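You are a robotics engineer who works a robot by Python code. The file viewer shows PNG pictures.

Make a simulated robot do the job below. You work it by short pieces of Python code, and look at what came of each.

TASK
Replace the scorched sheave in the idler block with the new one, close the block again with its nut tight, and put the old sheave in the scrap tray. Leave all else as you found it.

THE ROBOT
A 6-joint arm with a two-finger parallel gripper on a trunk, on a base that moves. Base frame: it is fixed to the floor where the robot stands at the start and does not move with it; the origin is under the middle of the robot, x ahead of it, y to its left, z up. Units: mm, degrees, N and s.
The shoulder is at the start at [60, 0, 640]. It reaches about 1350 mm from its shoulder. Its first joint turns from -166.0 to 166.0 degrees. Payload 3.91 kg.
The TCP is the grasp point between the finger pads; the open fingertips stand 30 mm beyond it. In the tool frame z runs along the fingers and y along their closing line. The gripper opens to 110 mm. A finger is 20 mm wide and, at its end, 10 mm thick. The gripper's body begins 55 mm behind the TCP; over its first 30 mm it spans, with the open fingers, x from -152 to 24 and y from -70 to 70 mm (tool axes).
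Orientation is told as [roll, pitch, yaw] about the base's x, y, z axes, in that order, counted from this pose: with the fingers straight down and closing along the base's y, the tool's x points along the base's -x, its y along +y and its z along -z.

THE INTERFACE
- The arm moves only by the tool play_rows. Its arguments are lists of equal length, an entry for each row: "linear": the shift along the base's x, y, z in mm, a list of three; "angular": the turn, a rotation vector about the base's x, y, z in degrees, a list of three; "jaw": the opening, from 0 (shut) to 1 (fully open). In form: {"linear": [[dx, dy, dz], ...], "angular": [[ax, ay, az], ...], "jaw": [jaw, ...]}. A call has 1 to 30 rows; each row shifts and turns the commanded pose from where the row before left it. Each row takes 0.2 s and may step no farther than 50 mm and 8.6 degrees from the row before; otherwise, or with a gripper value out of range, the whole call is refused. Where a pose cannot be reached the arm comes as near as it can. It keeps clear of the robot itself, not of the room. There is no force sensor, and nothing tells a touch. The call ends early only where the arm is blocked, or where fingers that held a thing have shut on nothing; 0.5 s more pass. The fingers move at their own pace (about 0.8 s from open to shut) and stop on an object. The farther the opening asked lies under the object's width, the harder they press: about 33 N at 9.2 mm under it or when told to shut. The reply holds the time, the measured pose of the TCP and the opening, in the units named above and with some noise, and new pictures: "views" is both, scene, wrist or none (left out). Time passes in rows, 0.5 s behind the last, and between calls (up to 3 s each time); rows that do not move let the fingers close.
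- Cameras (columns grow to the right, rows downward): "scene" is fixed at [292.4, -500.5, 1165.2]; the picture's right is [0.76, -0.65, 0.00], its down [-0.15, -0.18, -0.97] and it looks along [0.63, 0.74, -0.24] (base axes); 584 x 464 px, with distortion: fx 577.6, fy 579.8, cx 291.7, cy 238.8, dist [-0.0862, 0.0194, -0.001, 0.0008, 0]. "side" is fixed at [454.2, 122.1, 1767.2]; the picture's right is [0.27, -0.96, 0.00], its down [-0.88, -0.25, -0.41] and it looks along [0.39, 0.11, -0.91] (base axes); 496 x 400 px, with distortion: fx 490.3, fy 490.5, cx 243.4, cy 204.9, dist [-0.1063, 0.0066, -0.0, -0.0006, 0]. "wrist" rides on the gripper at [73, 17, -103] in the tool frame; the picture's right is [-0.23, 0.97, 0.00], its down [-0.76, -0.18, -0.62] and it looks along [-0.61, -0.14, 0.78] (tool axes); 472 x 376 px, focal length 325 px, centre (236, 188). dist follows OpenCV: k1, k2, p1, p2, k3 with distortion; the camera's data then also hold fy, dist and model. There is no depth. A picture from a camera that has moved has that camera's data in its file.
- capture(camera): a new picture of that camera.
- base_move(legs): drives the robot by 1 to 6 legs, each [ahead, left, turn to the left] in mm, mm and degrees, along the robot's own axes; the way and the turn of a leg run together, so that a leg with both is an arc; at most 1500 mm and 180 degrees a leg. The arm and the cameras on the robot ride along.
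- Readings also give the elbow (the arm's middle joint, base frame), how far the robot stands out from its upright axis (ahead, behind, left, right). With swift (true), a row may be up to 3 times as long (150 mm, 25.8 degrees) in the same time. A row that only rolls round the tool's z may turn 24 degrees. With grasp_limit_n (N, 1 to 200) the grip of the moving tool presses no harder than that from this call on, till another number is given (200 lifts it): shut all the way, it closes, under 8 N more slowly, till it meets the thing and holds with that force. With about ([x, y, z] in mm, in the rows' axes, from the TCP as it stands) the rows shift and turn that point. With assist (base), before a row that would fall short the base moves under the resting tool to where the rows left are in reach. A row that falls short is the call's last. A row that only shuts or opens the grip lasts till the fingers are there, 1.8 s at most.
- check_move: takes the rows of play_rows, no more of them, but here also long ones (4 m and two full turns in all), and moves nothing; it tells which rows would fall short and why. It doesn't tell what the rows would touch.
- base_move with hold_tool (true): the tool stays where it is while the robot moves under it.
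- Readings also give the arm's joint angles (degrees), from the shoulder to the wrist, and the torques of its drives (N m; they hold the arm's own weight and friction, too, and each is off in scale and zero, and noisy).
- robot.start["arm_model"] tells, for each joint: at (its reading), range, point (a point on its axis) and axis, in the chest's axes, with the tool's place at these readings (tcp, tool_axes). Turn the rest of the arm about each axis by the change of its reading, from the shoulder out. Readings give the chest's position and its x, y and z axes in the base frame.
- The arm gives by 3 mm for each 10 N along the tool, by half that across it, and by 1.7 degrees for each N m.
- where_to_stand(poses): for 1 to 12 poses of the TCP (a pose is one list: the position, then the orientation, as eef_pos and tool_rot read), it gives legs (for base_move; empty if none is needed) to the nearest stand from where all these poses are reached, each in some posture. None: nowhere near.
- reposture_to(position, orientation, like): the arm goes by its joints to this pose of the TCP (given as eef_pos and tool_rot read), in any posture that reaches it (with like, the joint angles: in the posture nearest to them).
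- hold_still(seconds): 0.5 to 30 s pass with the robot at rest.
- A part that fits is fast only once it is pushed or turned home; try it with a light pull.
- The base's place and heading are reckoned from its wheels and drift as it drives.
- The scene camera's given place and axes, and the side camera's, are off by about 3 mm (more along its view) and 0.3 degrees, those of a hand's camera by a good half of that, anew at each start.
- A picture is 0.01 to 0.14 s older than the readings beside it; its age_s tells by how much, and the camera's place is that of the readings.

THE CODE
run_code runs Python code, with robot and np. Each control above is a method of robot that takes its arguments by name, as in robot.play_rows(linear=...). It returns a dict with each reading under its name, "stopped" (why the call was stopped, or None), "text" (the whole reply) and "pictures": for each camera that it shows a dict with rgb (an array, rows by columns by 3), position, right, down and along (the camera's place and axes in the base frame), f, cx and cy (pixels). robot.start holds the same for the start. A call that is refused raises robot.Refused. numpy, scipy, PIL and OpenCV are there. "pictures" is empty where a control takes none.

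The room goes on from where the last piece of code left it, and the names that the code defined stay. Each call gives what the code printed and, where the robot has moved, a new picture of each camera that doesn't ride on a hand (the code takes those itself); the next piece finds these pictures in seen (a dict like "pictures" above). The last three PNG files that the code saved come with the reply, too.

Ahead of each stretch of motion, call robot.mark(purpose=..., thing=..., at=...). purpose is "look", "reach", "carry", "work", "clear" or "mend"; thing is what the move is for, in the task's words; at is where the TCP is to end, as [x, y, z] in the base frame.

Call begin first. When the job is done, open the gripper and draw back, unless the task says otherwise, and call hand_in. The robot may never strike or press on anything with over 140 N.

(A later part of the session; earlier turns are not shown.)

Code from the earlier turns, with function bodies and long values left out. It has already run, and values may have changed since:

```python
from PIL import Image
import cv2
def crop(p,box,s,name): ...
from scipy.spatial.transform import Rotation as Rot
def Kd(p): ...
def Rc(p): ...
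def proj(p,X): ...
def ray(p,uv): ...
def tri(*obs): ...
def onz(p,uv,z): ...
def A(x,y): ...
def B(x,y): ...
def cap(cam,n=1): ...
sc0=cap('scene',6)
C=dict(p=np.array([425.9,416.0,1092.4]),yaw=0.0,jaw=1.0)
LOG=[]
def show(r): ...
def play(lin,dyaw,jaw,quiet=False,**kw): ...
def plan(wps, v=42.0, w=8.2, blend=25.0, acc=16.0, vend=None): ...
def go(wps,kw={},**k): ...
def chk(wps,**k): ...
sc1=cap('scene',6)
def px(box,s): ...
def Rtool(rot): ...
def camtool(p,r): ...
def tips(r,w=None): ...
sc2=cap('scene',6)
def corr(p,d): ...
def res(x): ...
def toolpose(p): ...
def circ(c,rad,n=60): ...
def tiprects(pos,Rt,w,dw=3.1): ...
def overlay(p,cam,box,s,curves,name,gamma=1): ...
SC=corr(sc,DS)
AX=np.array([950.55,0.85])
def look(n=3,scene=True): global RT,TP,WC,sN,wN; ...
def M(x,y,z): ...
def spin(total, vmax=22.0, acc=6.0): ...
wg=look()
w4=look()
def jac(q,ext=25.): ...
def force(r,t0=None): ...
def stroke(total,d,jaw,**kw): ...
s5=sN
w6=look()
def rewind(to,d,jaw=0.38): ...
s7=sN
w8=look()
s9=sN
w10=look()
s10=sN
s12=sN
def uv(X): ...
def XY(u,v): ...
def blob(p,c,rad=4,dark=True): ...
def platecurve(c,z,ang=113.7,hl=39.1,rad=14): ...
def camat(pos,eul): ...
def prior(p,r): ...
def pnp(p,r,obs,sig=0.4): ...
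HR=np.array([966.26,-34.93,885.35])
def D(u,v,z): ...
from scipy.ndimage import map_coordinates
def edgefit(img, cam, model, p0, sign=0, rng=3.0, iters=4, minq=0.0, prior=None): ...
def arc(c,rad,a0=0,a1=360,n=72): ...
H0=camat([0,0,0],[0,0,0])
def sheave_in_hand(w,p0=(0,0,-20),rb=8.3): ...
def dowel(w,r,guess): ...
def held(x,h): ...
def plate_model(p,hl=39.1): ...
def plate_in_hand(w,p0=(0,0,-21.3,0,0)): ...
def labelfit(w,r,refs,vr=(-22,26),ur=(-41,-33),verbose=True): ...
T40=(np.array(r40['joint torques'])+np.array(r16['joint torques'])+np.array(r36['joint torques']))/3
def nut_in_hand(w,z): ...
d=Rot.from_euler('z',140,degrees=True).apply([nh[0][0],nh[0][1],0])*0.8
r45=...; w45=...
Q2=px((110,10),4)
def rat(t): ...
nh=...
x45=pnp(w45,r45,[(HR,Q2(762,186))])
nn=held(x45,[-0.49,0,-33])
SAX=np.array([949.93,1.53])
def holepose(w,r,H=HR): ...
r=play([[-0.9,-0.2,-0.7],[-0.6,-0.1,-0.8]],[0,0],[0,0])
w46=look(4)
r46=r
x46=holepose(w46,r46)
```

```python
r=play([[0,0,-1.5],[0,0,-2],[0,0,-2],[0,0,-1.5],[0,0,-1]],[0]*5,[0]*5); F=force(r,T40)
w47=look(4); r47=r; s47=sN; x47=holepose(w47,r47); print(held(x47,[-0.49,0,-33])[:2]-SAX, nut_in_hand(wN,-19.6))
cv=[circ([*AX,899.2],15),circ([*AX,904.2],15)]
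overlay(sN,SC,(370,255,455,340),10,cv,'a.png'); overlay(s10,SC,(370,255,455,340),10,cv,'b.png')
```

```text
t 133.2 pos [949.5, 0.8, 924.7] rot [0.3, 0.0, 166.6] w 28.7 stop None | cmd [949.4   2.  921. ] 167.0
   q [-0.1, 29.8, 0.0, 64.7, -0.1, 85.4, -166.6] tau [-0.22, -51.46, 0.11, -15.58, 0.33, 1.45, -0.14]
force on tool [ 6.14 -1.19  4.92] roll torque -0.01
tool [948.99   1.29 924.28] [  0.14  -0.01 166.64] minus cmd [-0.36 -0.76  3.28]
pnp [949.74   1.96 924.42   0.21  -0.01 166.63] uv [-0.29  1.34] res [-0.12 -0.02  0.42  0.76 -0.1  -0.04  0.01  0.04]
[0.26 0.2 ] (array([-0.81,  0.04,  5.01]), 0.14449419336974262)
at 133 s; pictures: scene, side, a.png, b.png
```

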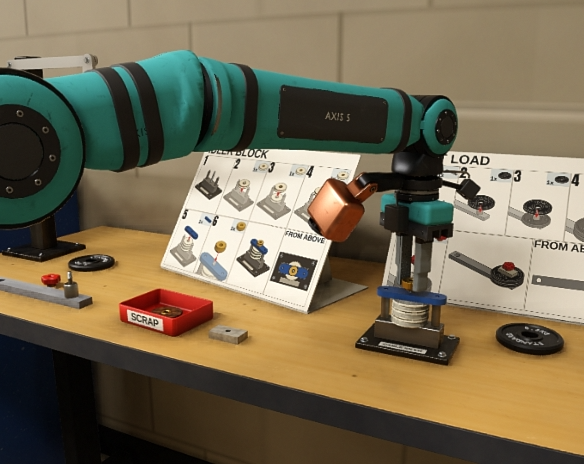

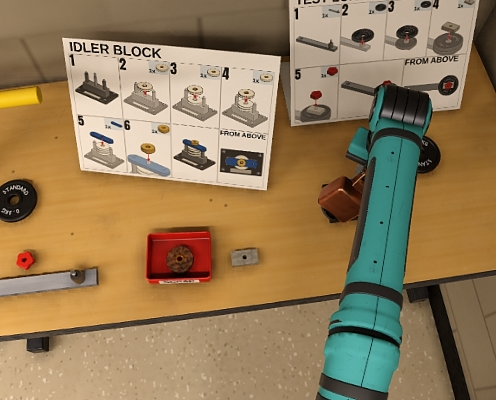

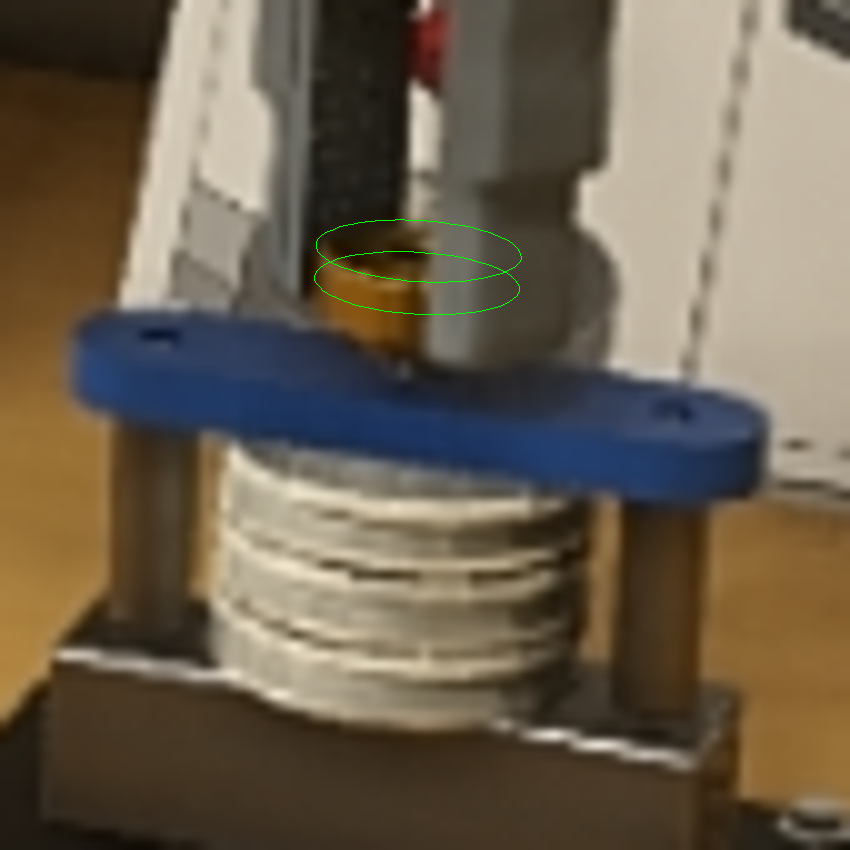

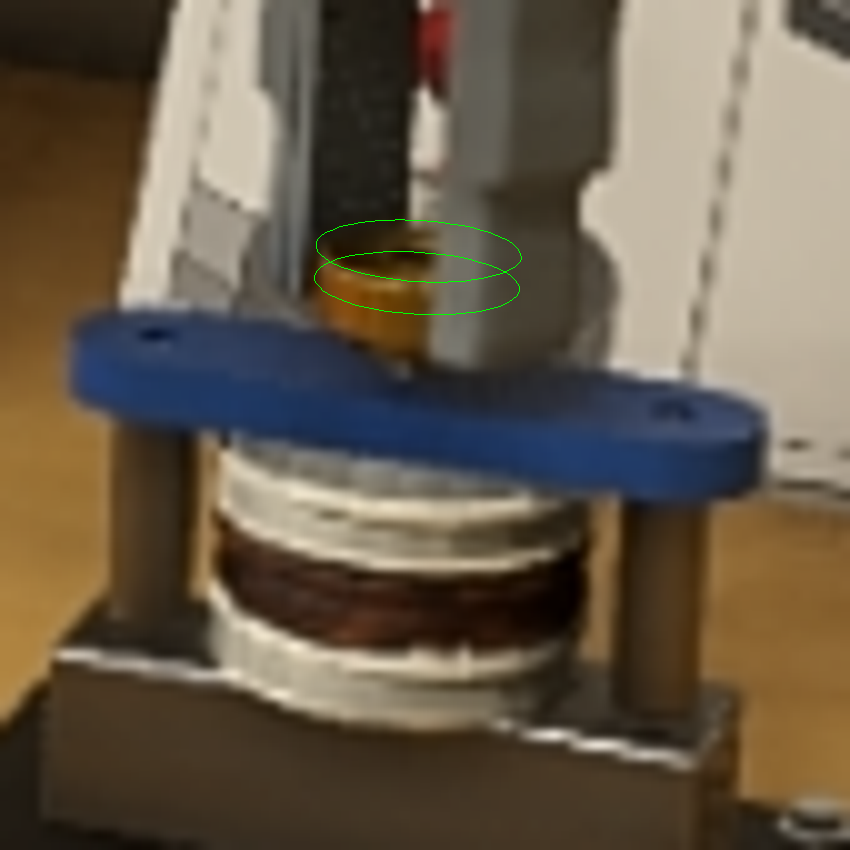

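```python
robot.mark(purpose='work',thing='nut: screw it down tight',at=[950.6,0.9,919.5])
y=spin(-330,vmax=20,acc=5); l=np.outer(y/y.sum(),[0,0,-0.8]); l[:3]+=np.array([1.1,-0.3,0])/3
r=play(l,y,np.zeros(len(y)),swift=True); F=force(r,T40)
w48=look(4); s48=sN
overlay(sN,SC,(370,255,455,340),10,cv,'a.png')
if not r['stopped']:
    r=play([[0,0,2.5],[0,0,2.5]],[0,0],[0,0]); F=force(r,T40)
    w49=look(4); s49=sN
    overlay(sN,SC,(370,255,455,340),10,cv,'b.png')
overlay(wN,WC,(110,10,380,250),3,[],'c.png')
```

```text
t 137.6 pos [949.4, 0.0, 923.6] rot [0.2, 0.0, -163.1] w 28.7 stop None | cmd [950.4   1.7 920.2] -163.0
   q [-0.1, 29.8, 0.0, 64.8, -0.3, 85.2, 163.2] tau [0.47, -48.93, 0.01, -17.45, 0.33, 0.19, -0.15]
force on tool [ 0.32 -0.9   4.9 ] roll torque 0.0
tool [950.27   1.26 922.7 ] [   0.32   -0.08 -163.07] minus cmd [-0.18 -0.49  2.5 ]
t 138.2 pos [949.4, 0.0, 923.6] rot [0.1, -0.1, -163.2] w 28.7 stop None | cmd [950.4   1.7 925.2] -163.0
   q [-0.1, 29.8, 0.0, 64.8, -0.3, 85.3, 163.3] tau [-0.33, -56.64, -0.11, -22.28, 0.24, -0.22, 0.0]
force on tool [-1.25 -1.01 -3.73] roll torque -0.15
tool [950.3    1.3  922.72] [   0.28   -0.16 -163.15] minus cmd [-0.15 -0.45 -2.48]
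at 138 s; pictures: scene, side, a.png, b.png, c.png
```

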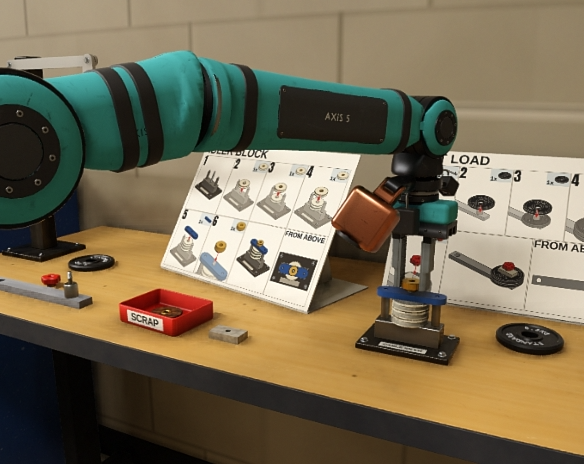

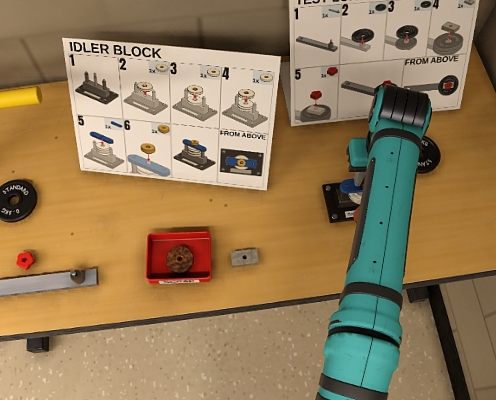

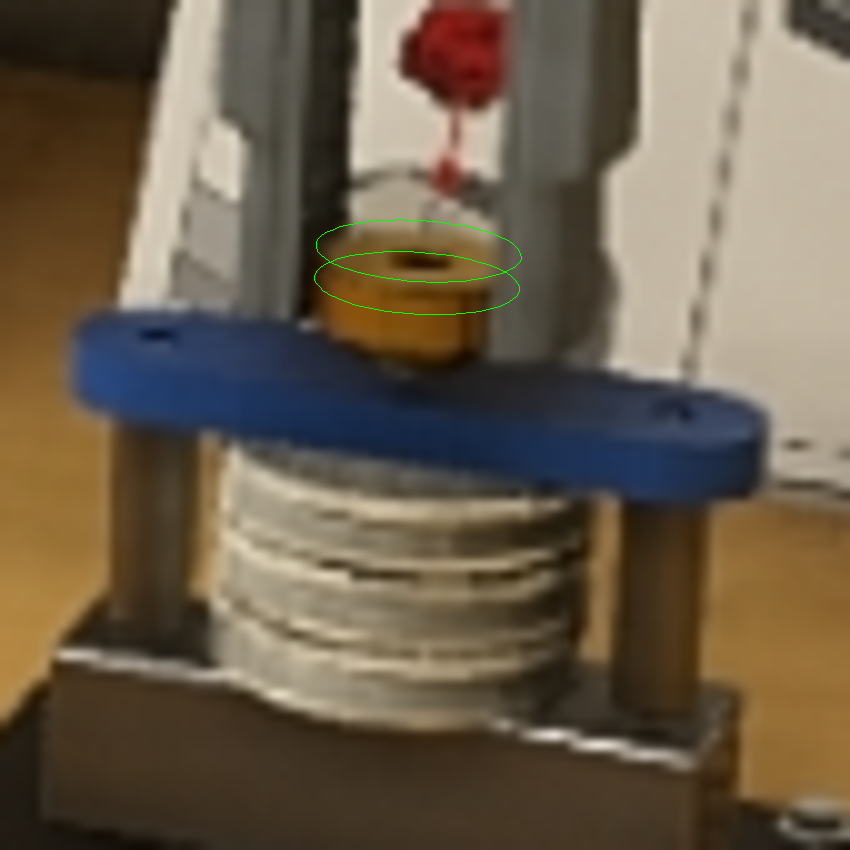

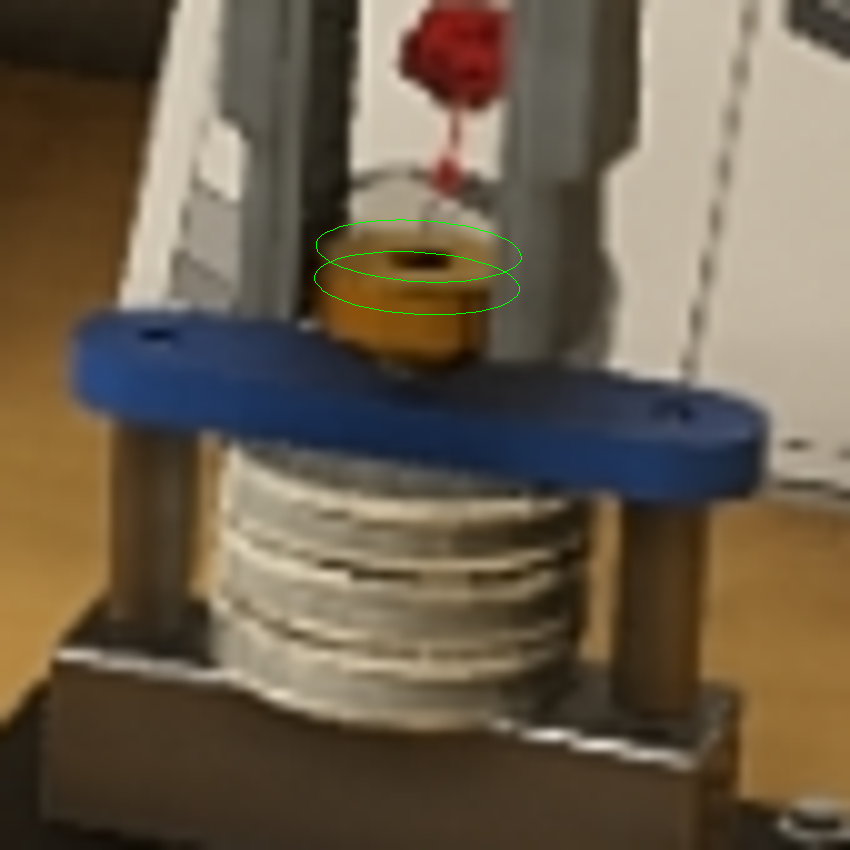

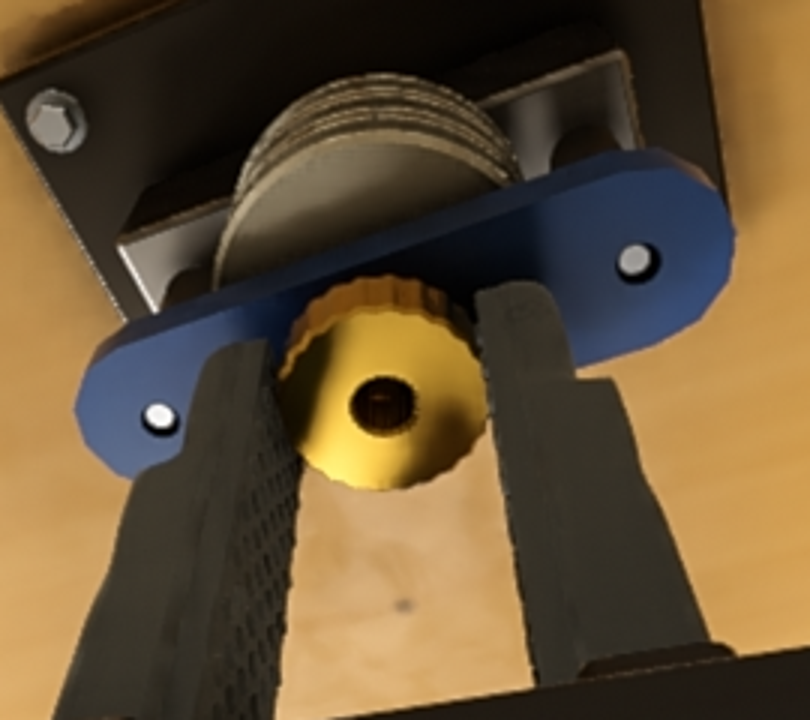

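```python
def run_down(z,dxy=(0,0),total=-330):
    global r
    r=rewind(167,[dxy[0],dxy[1],z-C['p'][2]]); 
    if r['stopped']: return False
    r=play([[0,0,0]],[0],[0.0]); force(r,T40)
    r=stroke(total,[0,0,total/360*1.4],0.0); force(r,T40)
    return not r['stopped']
ok=run_down(922.0,(0.2,-0.2)); look(); overlay(sN,SC,(370,255,455,340),10,cv,'a.png')
if ok: ok=run_down(920.8); look(); overlay(sN,SC,(370,255,455,340),10,cv,'b.png')
s50=sN; w50=wN
overlay(wN,WC,(110,10,380,250),3,[],'c.png')
```

```text
t 142.8 pos [949.1, -1.0, 923.0] rot [0.0, 0.0, 166.9] w 41.8 stop None | cmd [950.6   1.5 922. ] 167.0
   q [0.1, 29.8, 0.0, 64.8, 0.0, 85.1, -167.0] tau [0.89, -53.48, 0.08, -19.54, 0.0, 0.23, -0.13]
t 143.4 pos [949.6, 0.6, 922.6] rot [0.0, -0.1, 166.9] w 29.1 stop None | cmd [950.6   1.5 922. ] 167.0
   q [0.0, 29.9, 0.0, 64.7, 0.0, 85.2, -166.9] tau [1.21, -52.23, 0.97, -19.25, -0.05, 0.29, -0.04]
force on tool [0.79 0.44 1.38] roll torque -0.11
t 147.6 pos [949.7, 0.1, 921.8] rot [0.1, -0.1, -163.5] w 29.1 stop None | cmd [950.6   1.5 920.7] -163.0
   q [0.0, 29.8, 0.0, 64.9, -0.1, 85.0, 163.4] tau [0.56, -50.86, 0.18, -17.34, 0.41, 0.74, -0.06]
force on tool [ 2.81 -1.09  3.79] roll torque -0.09
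tool [950.57   0.69 921.9 ] [  -0.     -0.08 -163.43] minus cmd [-0.08 -0.86  1.18]
t 152.3 pos [950.4, -0.0, 921.2] rot [-0.1, 0.2, 166.8] w 42.0 stop None | cmd [950.6   1.5 920.8] 167.0
   q [0.0, 29.8, 0.0, 65.0, 0.0, 84.8, -166.8] tau [0.37, -52.33, 0.71, -18.78, 0.08, 0.17, -0.12]
t 152.8 pos [950.7, -0.3, 920.9] rot [0.1, -0.1, 166.8] w 28.8 stop None | cmd [950.6   1.5 920.8] 167.0
   q [0.0, 29.9, 0.0, 64.9, 0.0, 85.0, -166.8] tau [-0.32, -54.54, 0.64, -20.01, 0.35, -0.44, -0.05]
force on tool [-1.88 -1.3  -0.36] roll torque -0.1
t 157.0 pos [949.9, 0.2, 919.1] rot [0.2, 0.1, -163.4] w 28.8 stop None | cmd [950.6   1.5 919.5] -163.0
   q [-0.1, 29.7, 0.0, 65.3, -0.2, 84.5, 163.5] tau [-2.67, -57.68, 0.74, -21.45, 0.91, 0.65, -0.1]
force on tool [ 2.56 -3.82 -3.78] roll torque -0.05
tool [951.11   1.55 918.61] [   0.25    0.17 -163.48] minus cmd [ 0.46  0.   -0.9 ]
at 157 s; pictures: scene, side, a.png, b.png, c.png
```

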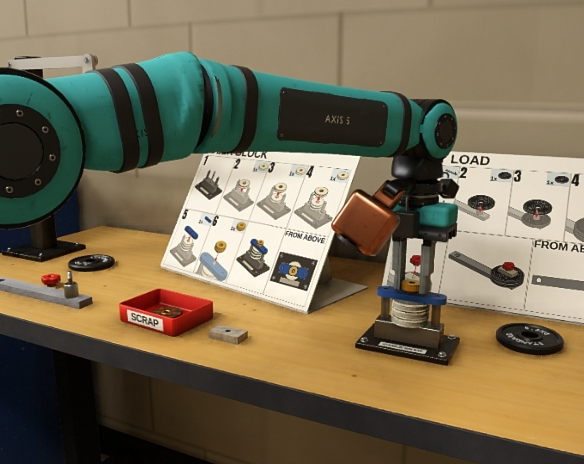

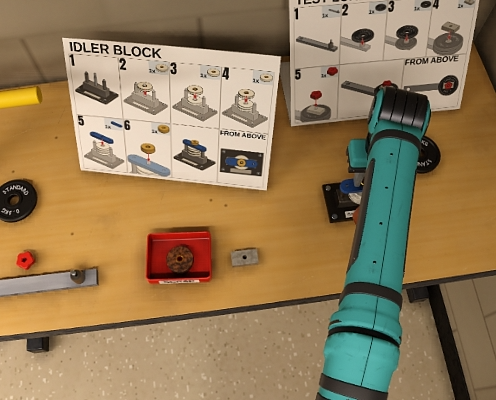

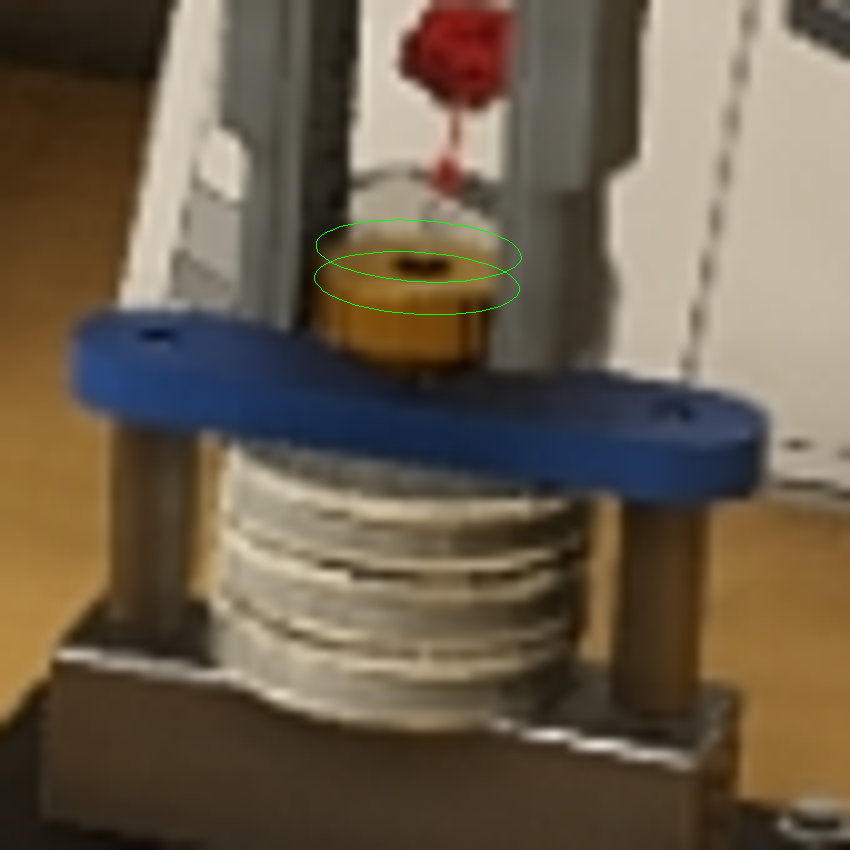

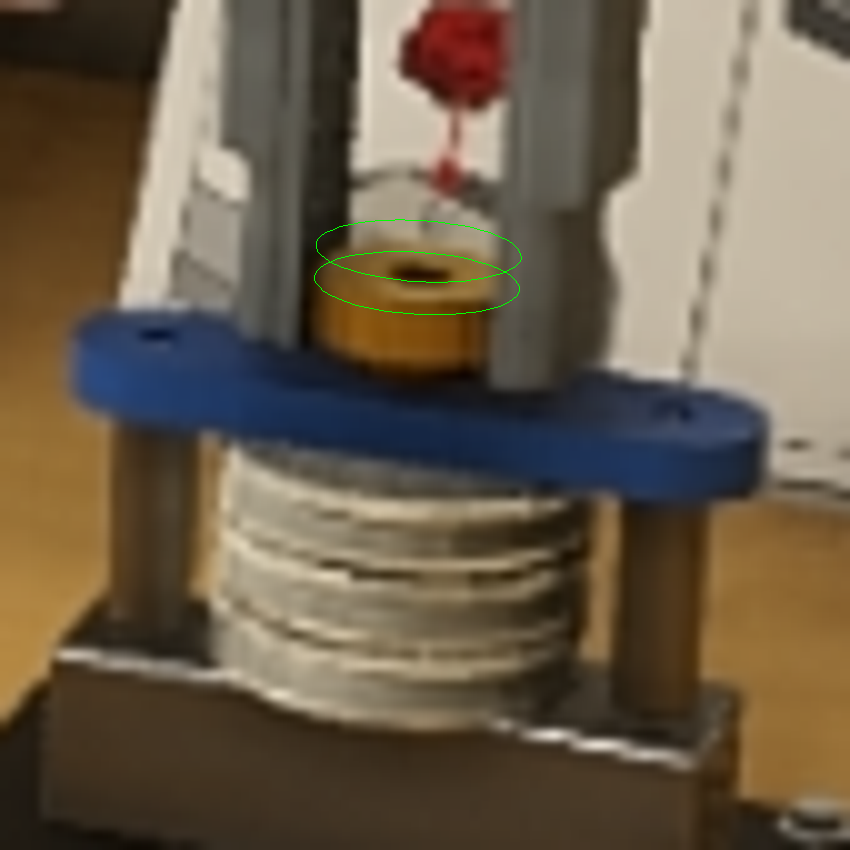

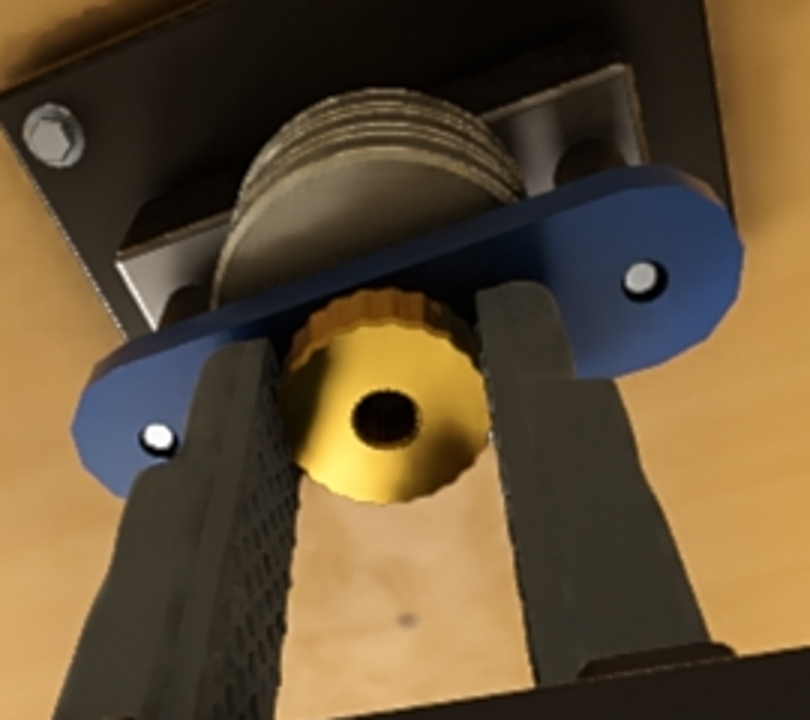

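```python
def nutz(s):
    g=np.asarray(s['rgb'])[...,0]; w=g[278:287,409:415]; d=np.percentile(w,75)-w; d=np.clip(d-0.35*d.max(),0,None)
    return (278+(d.sum(1)*np.arange(9)).sum()/d.sum())
z0=nutz(sc0); k=(proj(SC,[*AX,899])[0,1]-proj(SC,[*AX,900])[0,1])
print([round((z0-nutz(s))/k,2) for s in (sc1,sc2,s5,s7,s9,s12,s48,s50)])
ok=run_down(919.8,(0.3,-0.4)); look(); s51=sN; w51=wN; print('above seat',(z0-nutz(sN))/k)
overlay(sN,SC,(370,255,455,340),10,cv,'a.png')
overlay(wN,WC,(110,10,380,250),3,[],'c.png')
```

```text
[np.float64(0.02), np.float64(0.01), np.float64(0.15), np.float64(2.48), np.float64(3.66), np.float64(4.98), np.float64(3.41), np.float64(1.74)]
t 161.7 pos [948.7, 1.1, 921.5] rot [-0.1, 0.1, 166.8] w 41.8 stop None | cmd [951.    1.1 919.8] 167.0
   q [0.0, 29.7, 0.0, 65.2, 0.0, 84.8, -166.8] tau [1.38, -52.61, 0.19, -19.03, -0.04, 0.01, -0.14]
t 162.4 pos [948.8, 0.7, 921.3] rot [-0.1, 0.0, 166.8] w 28.8 stop None | cmd [951.    1.1 919.8] 167.0
   q [0.0, 29.7, 0.0, 65.2, 0.0, 84.8, -166.8] tau [1.29, -55.64, 0.43, -19.79, 0.18, 0.66, -0.19]
force on tool [ 2.66 -0.15 -1.1 ] roll torque 0.04
t 166.6 pos [950.2, 1.7, 918.6] rot [0.1, -0.2, -163.4] w 28.8 stop None | cmd [951.    1.1 918.5] -163.0
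   q [0.0, 29.8, 0.0, 65.2, -0.1, 84.8, 163.4] tau [-0.26, -50.15, 0.05, -17.69, 0.26, 0.09, -0.14]
force on tool [ 0.06 -1.03  4.04] roll torque -0.01
tool [950.33   0.37 919.  ] [   0.06   -0.17 -163.45] minus cmd [-0.62 -0.78  0.49]
above seat 0.19458324628529003
at 167 s; pictures: scene, side, a.png, c.png
```

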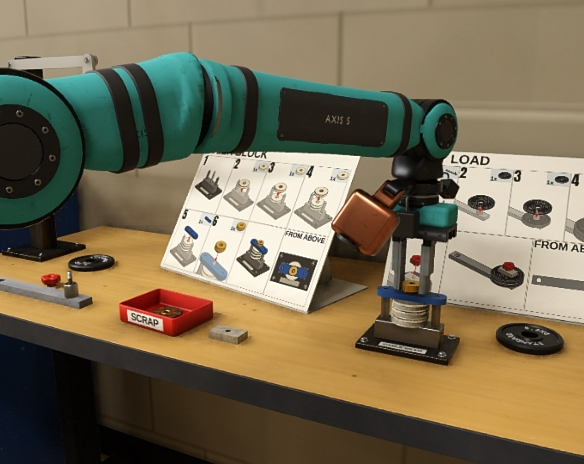

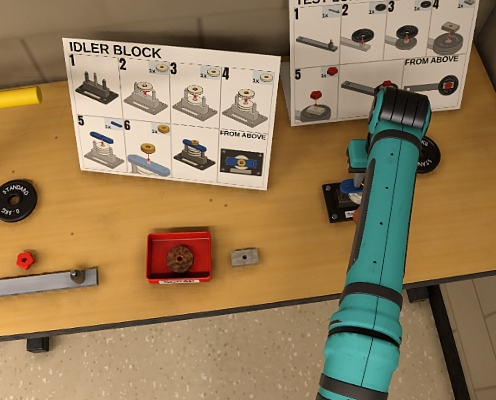

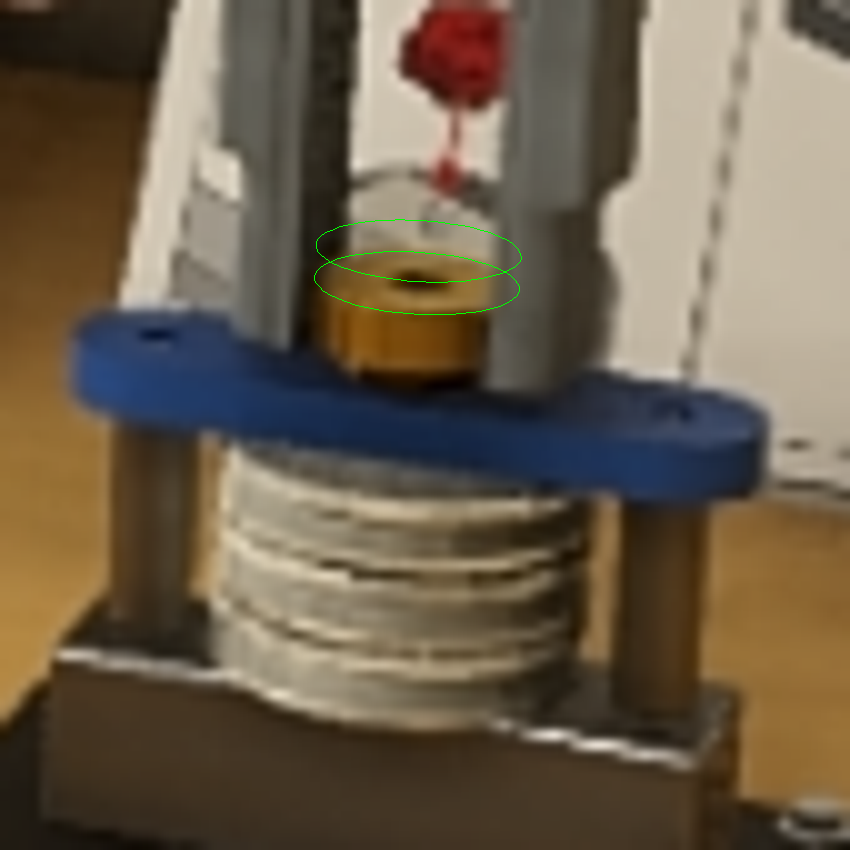

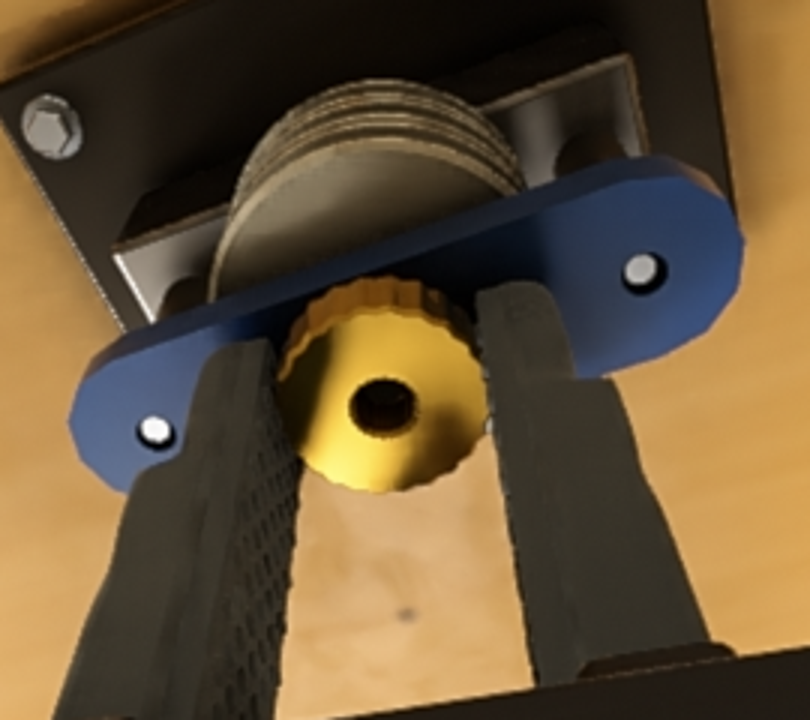

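```python
r=rewind(90,[0.2,-0.1,0.2])
r=play([[0,0,0]],[0],[0.0]); force(r,T40)
seq=[cap('wrist',2)]
r=play(np.zeros((6,3)),[-6,-12,-16,-16,-12,-8],[0]*6,quiet=True)
for i in range(8):
    tq=r['joint torques'][6]+0.14; seq.append(cap('wrist',2))
    print(round(C['yaw']),r['tool_rot'][2],'w',r['grip_width'],'roll torque',round(tq,2),r['stopped'])
    if abs(tq)>0.3 or r['stopped'] or C['yaw']<-130: break
    r=play(np.zeros((3,3)),[-8,-8,-8],[0]*3,quiet=True)
show(r); look(); print('above seat',(z0-nutz(sN))/k)
Image.fromarray(np.concatenate([cv2.resize(np.asarray(s['rgb'])[90:190,190:290].astype(np.uint8),None,fx=3,fy=3,interpolation=cv2.INTER_CUBIC) for s in seq[-5:]],1)).save('c.png')
overlay(sN,SC,(370,255,455,340),10,cv[:1],'a.png')
```

```text
t 170.5 pos [949.6, 0.0, 917.5] rot [0.1, 0.0, 90.0] w 41.5 stop None | cmd [951.2   1.  918.7] 90.0
   q [0.0, 29.8, 0.0, 65.4, 0.0, 84.5, -90.0] tau [0.98, -53.77, -0.02, -19.47, 0.16, -0.12, -0.17]
t 171.0 pos [949.9, 0.1, 917.6] rot [0.1, 0.0, 90.1] w 28.7 stop None | cmd [951.2   1.  918.7] 90.0
   q [0.0, 29.8, 0.0, 65.3, 0.0, 84.6, -90.1] tau [3.39, -54.35, 0.26, -19.85, 0.02, 0.44, -0.14]
force on tool [ 1.57  1.17 -0.39] roll torque -0.01
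20 19.7 w 28.7 roll torque 0.06 None
-4 -4.4 w 28.7 roll torque 0.07 None
-28 -27.9 w 28.7 roll torque -0.03 None
-52 -51.6 w 28.7 roll torque 0.28 None
-76 -75.8 w 28.9 roll torque 0.14 None
-100 -99.6 w 28.6 roll torque 0.23 None
-124 -123.7 w 28.7 roll torque 0.15 None
-148 -147.6 w 28.6 roll torque 0.42 None
t 180.8 pos [950.0, 0.7, 918.9] rot [0.2, 0.1, -147.6] w 28.6 stop None | cmd [951.2   1.  918.7] -148.0
   q [0.0, 29.7, 0.0, 65.4, -0.1, 84.5, 147.6] tau [1.56, -54.84, 0.11, -19.93, 0.24, 0.38, 0.28]
tool [949.96   0.59 918.22] [   0.15   -0.05 -147.63] minus cmd [-1.19 -0.46 -0.49]
above seat -0.026840241883339437
at 181 s; pictures: scene, side, c.png, a.png
```

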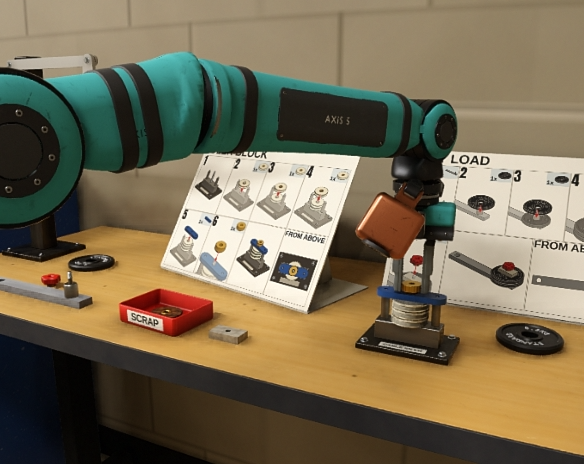

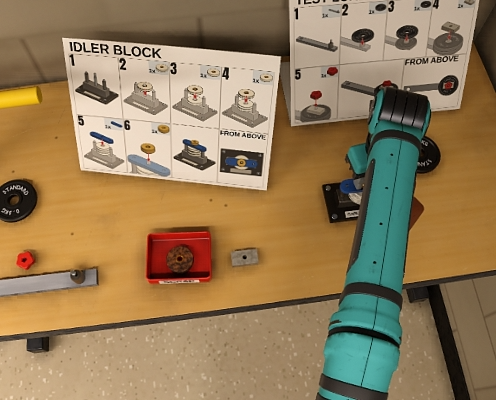

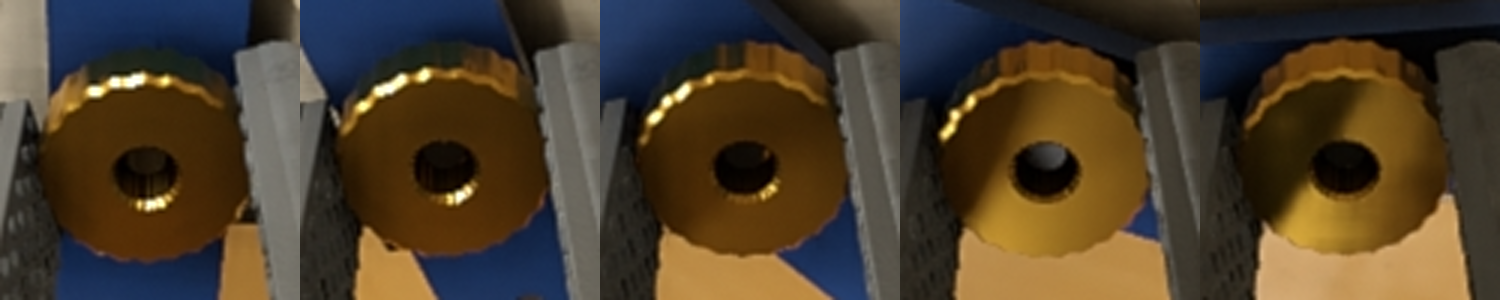

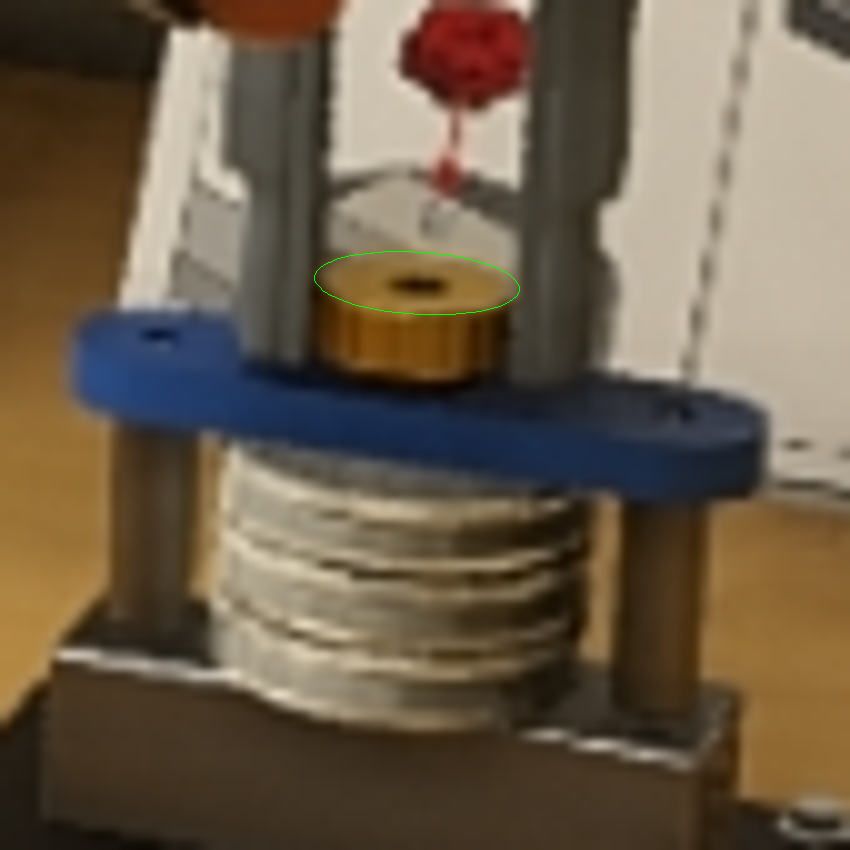

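```python
yaws=[90,20,-4,-28,-52,-76,-100,-124,-148]
strips=[]
def knurl(w,z=-19.5):
    im=np.asarray(w['rgb']); c=nut_in_hand(w,z)[0]
    th=np.radians(np.arange(0,360,0.5)-90); rr=np.arange(12.5,17,0.05)
    X=np.stack([c[0]+np.outer(rr,np.cos(th)),c[1]+np.outer(rr,np.sin(th)),np.full((len(rr),len(th)),z)],-1)
    a=proj(H0,X.reshape(-1,3)); S=np.stack([map_coordinates(im[...,k],a[:,::-1].T,order=3).reshape(len(rr),-1) for k in range(3)],-1)
    G=np.linalg.norm(S[8:]-S[:-8],axis=-1); sel=np.abs(th)<np.radians(52); Gs=G[20:75,sel]**4; e=(Gs*rr[24:79,None]).sum(0)/Gs.sum(0); t=th[sel]; e=e-np.polyval(np.polyfit(t,e,3),t)
    return S,t,e
for w,yw in zip(seq+[wg],yaws+[-157]):
    S,t,e=knurl(w); strips.append(S)
    amp={N:np.mean(e*np.exp(1j*N*t)) for N in range(16,32)}; Nb=max(amp,key=lambda n:abs(amp[n]))
    N=24; ph=np.degrees(np.angle(amp[N]))/N
    print(yw,'bestN',Nb,'amp',round(abs(amp[N]),3),'hand phase',round(ph%(360/N),1),'world phase',round((ph+yw)%(360/N),1))
Image.fromarray(np.clip(np.concatenate(strips,0),0,255).astype(np.uint8)).resize((1440,900)).save('a.png')
```

```text
90 bestN 24 amp 0.061 hand phase 14.6 world phase 14.6
20 bestN 25 amp 0.088 hand phase 14.3 world phase 4.3
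-4 bestN 25 amp 0.073 hand phase 14.9 world phase 10.9
-28 bestN 30 amp 0.058 hand phase 13.5 world phase 0.5
-52 bestN 24 amp 0.101 hand phase 3.0 world phase 11.0
-76 bestN 22 amp 0.039 hand phase 5.5 world phase 4.5
-100 bestN 24 amp 0.082 hand phase 1.3 world phase 6.3
-124 bestN 24 amp 0.1 hand phase 9.5 world phase 5.5
-148 bestN 24 amp 0.092 hand phase 4.0 world phase 6.0
-157 bestN 24 amp 0.08 hand phase 1.4 world phase 9.4
at 181 s; pictures: a.png
```

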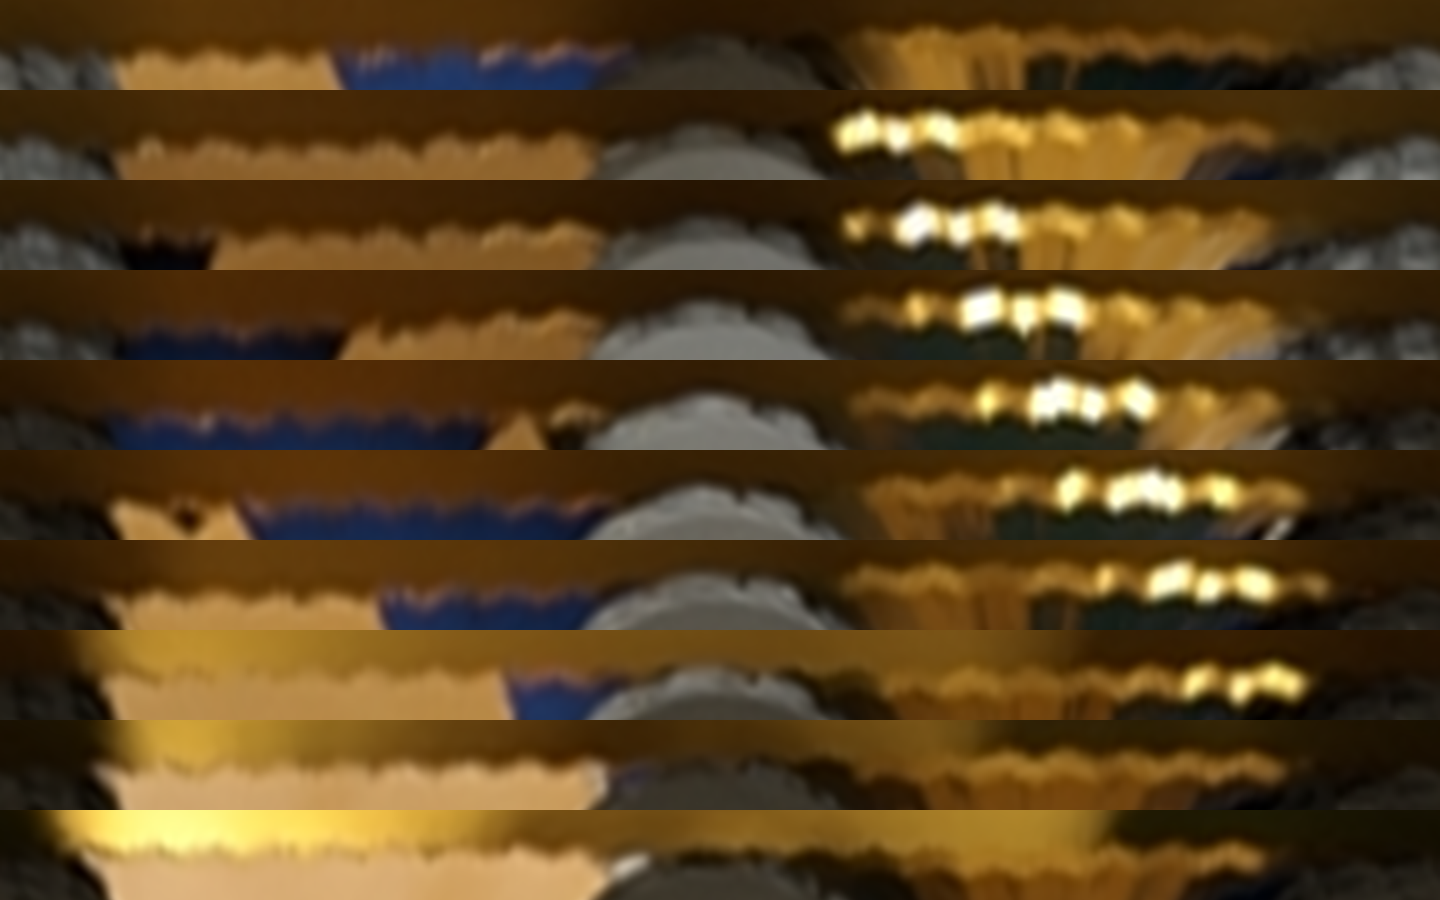

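```python
robot.mark(purpose='clear',thing='nut and idler block',at=[780,90,1040])
r=play([[0,0,0]],[0],[0.5])
w_end=look(scene=False); S,t,e=knurl(w_end); print('world phase after release',(np.degrees(np.angle(np.mean(e*np.exp(24j*t))))/24+r['tool_rot'][2])%15)
wp=[(C['p']+[0,0,70],-148,0.8),((780,90,1040),-120,1.0)]
chk(wp); r=go(wp,blend=[35])
sE=cap('scene',8); dE=cap('side',6)
crop(sE,(350,265,470,370),9,'a.png')
Image.fromarray(np.concatenate([np.asarray(sc0['rgb'])[200:420],np.asarray(sE['rgb'])[200:420],np.clip(3*np.abs(sE['rgb']-sc0['rgb']),0,255)[200:420]],0).astype(np.uint8)).resize((1168,1320),Image.BICUBIC).save('b.png')
print('nut above first seat',(z0-nutz(sE))/k)
```

```text
t 181.5 pos [951.1, 0.2, 918.3] rot [0.1, -0.1, -148.0] w 54.5 stop None | cmd [951.2   1.  918.7] -148.0
   q [-0.1, 29.8, 0.0, 65.2, -0.1, 84.7, 148.2] tau [1.32, -53.31, 0.44, -19.59, 0.04, 0.09, -0.11]
tool [950.76   1.5  918.94] [  -0.01   -0.03 -148.06] minus cmd [-0.39  0.45  0.22]
world phase after release 7.905449963494675
9 rows
every row is in reach
t 183.7 pos [780.2, 87.8, 1038.0] rot [-0.3, 0.1, -120.2] w 109.9 stop None | cmd [ 780.   90. 1040.] -120.0
   q [-6.9, 12.4, 0.0, 78.5, 0.1, 89.0, 127.1] tau [0.84, -38.32, 0.4, -19.8, -0.03, 0.21, -0.14]
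nut above first seat 0.02918419786747959
at 184 s; pictures: scene, side, a.png, b.png
```

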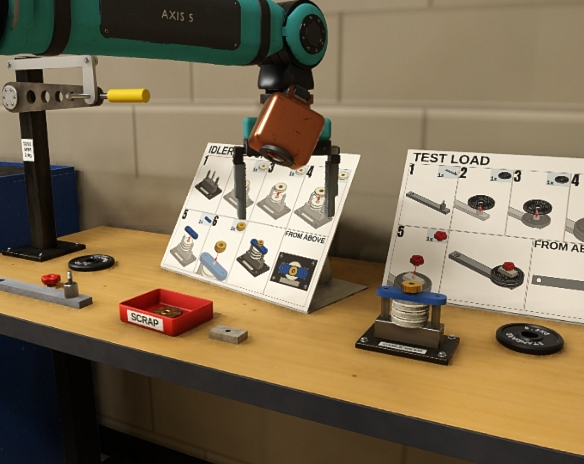

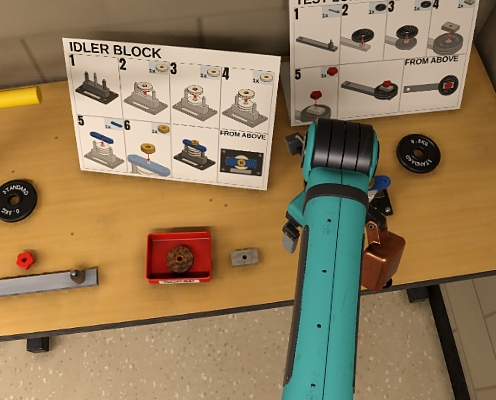

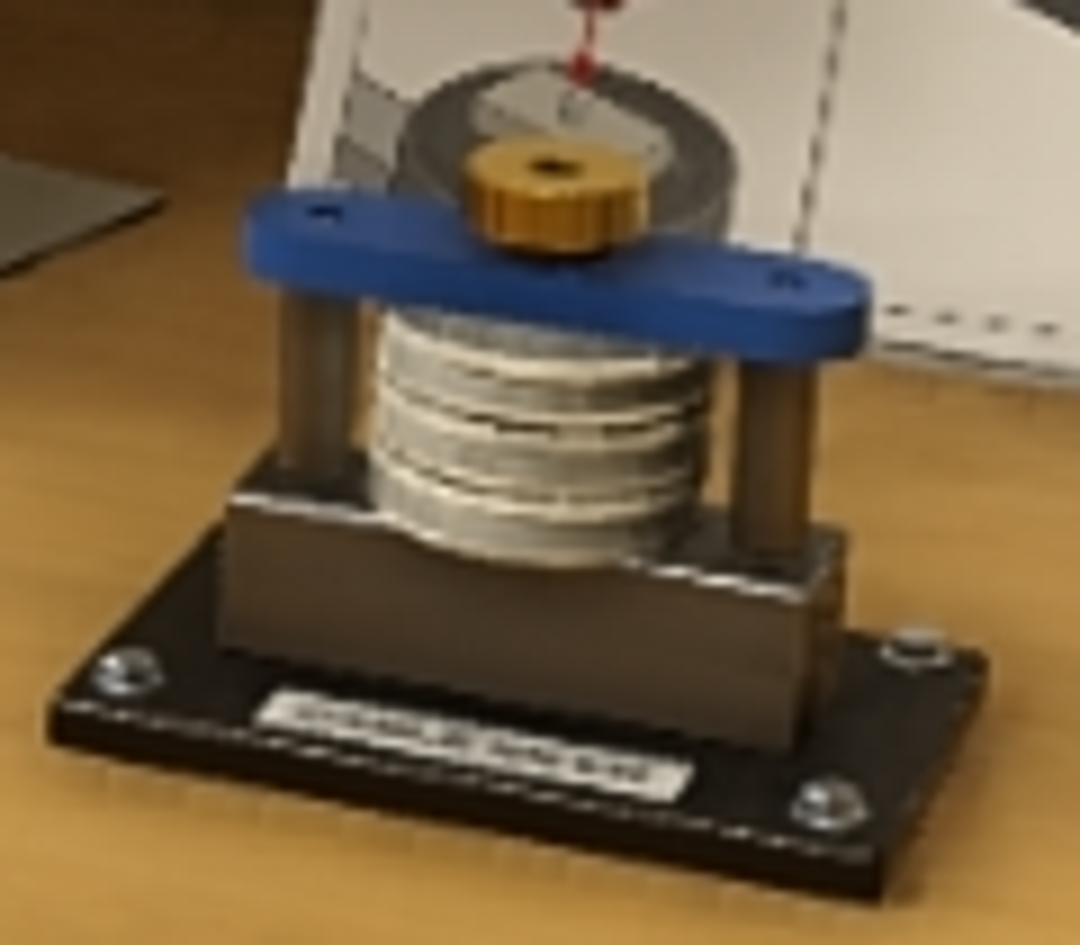

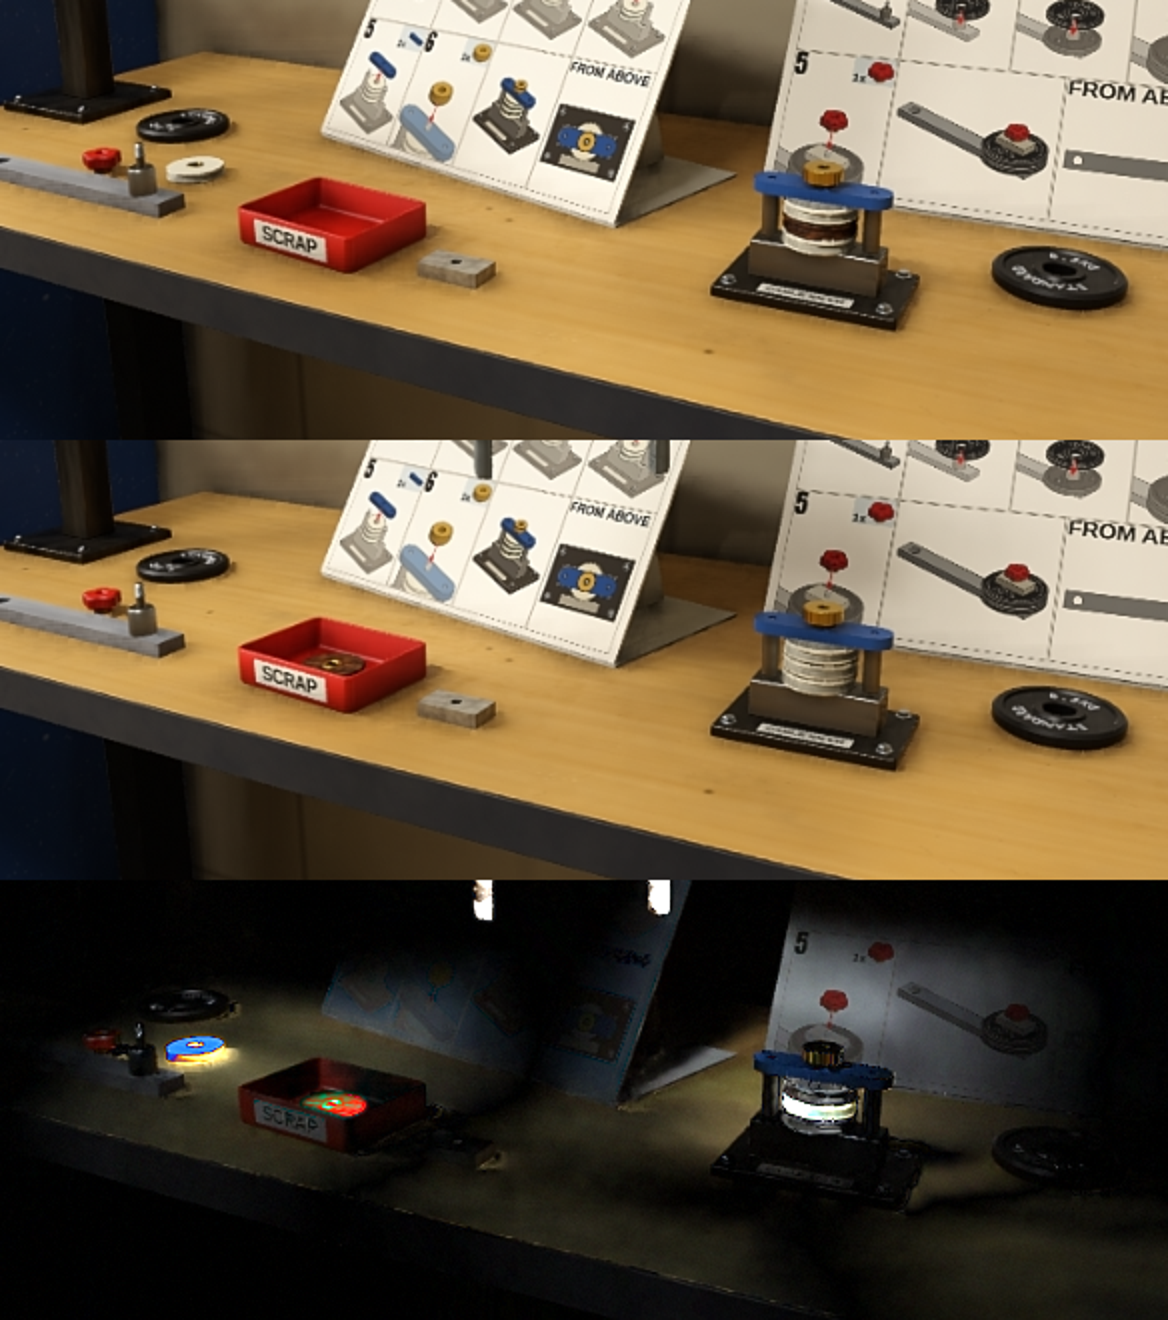

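Request:
hand_in()

```text
Handed in.
```

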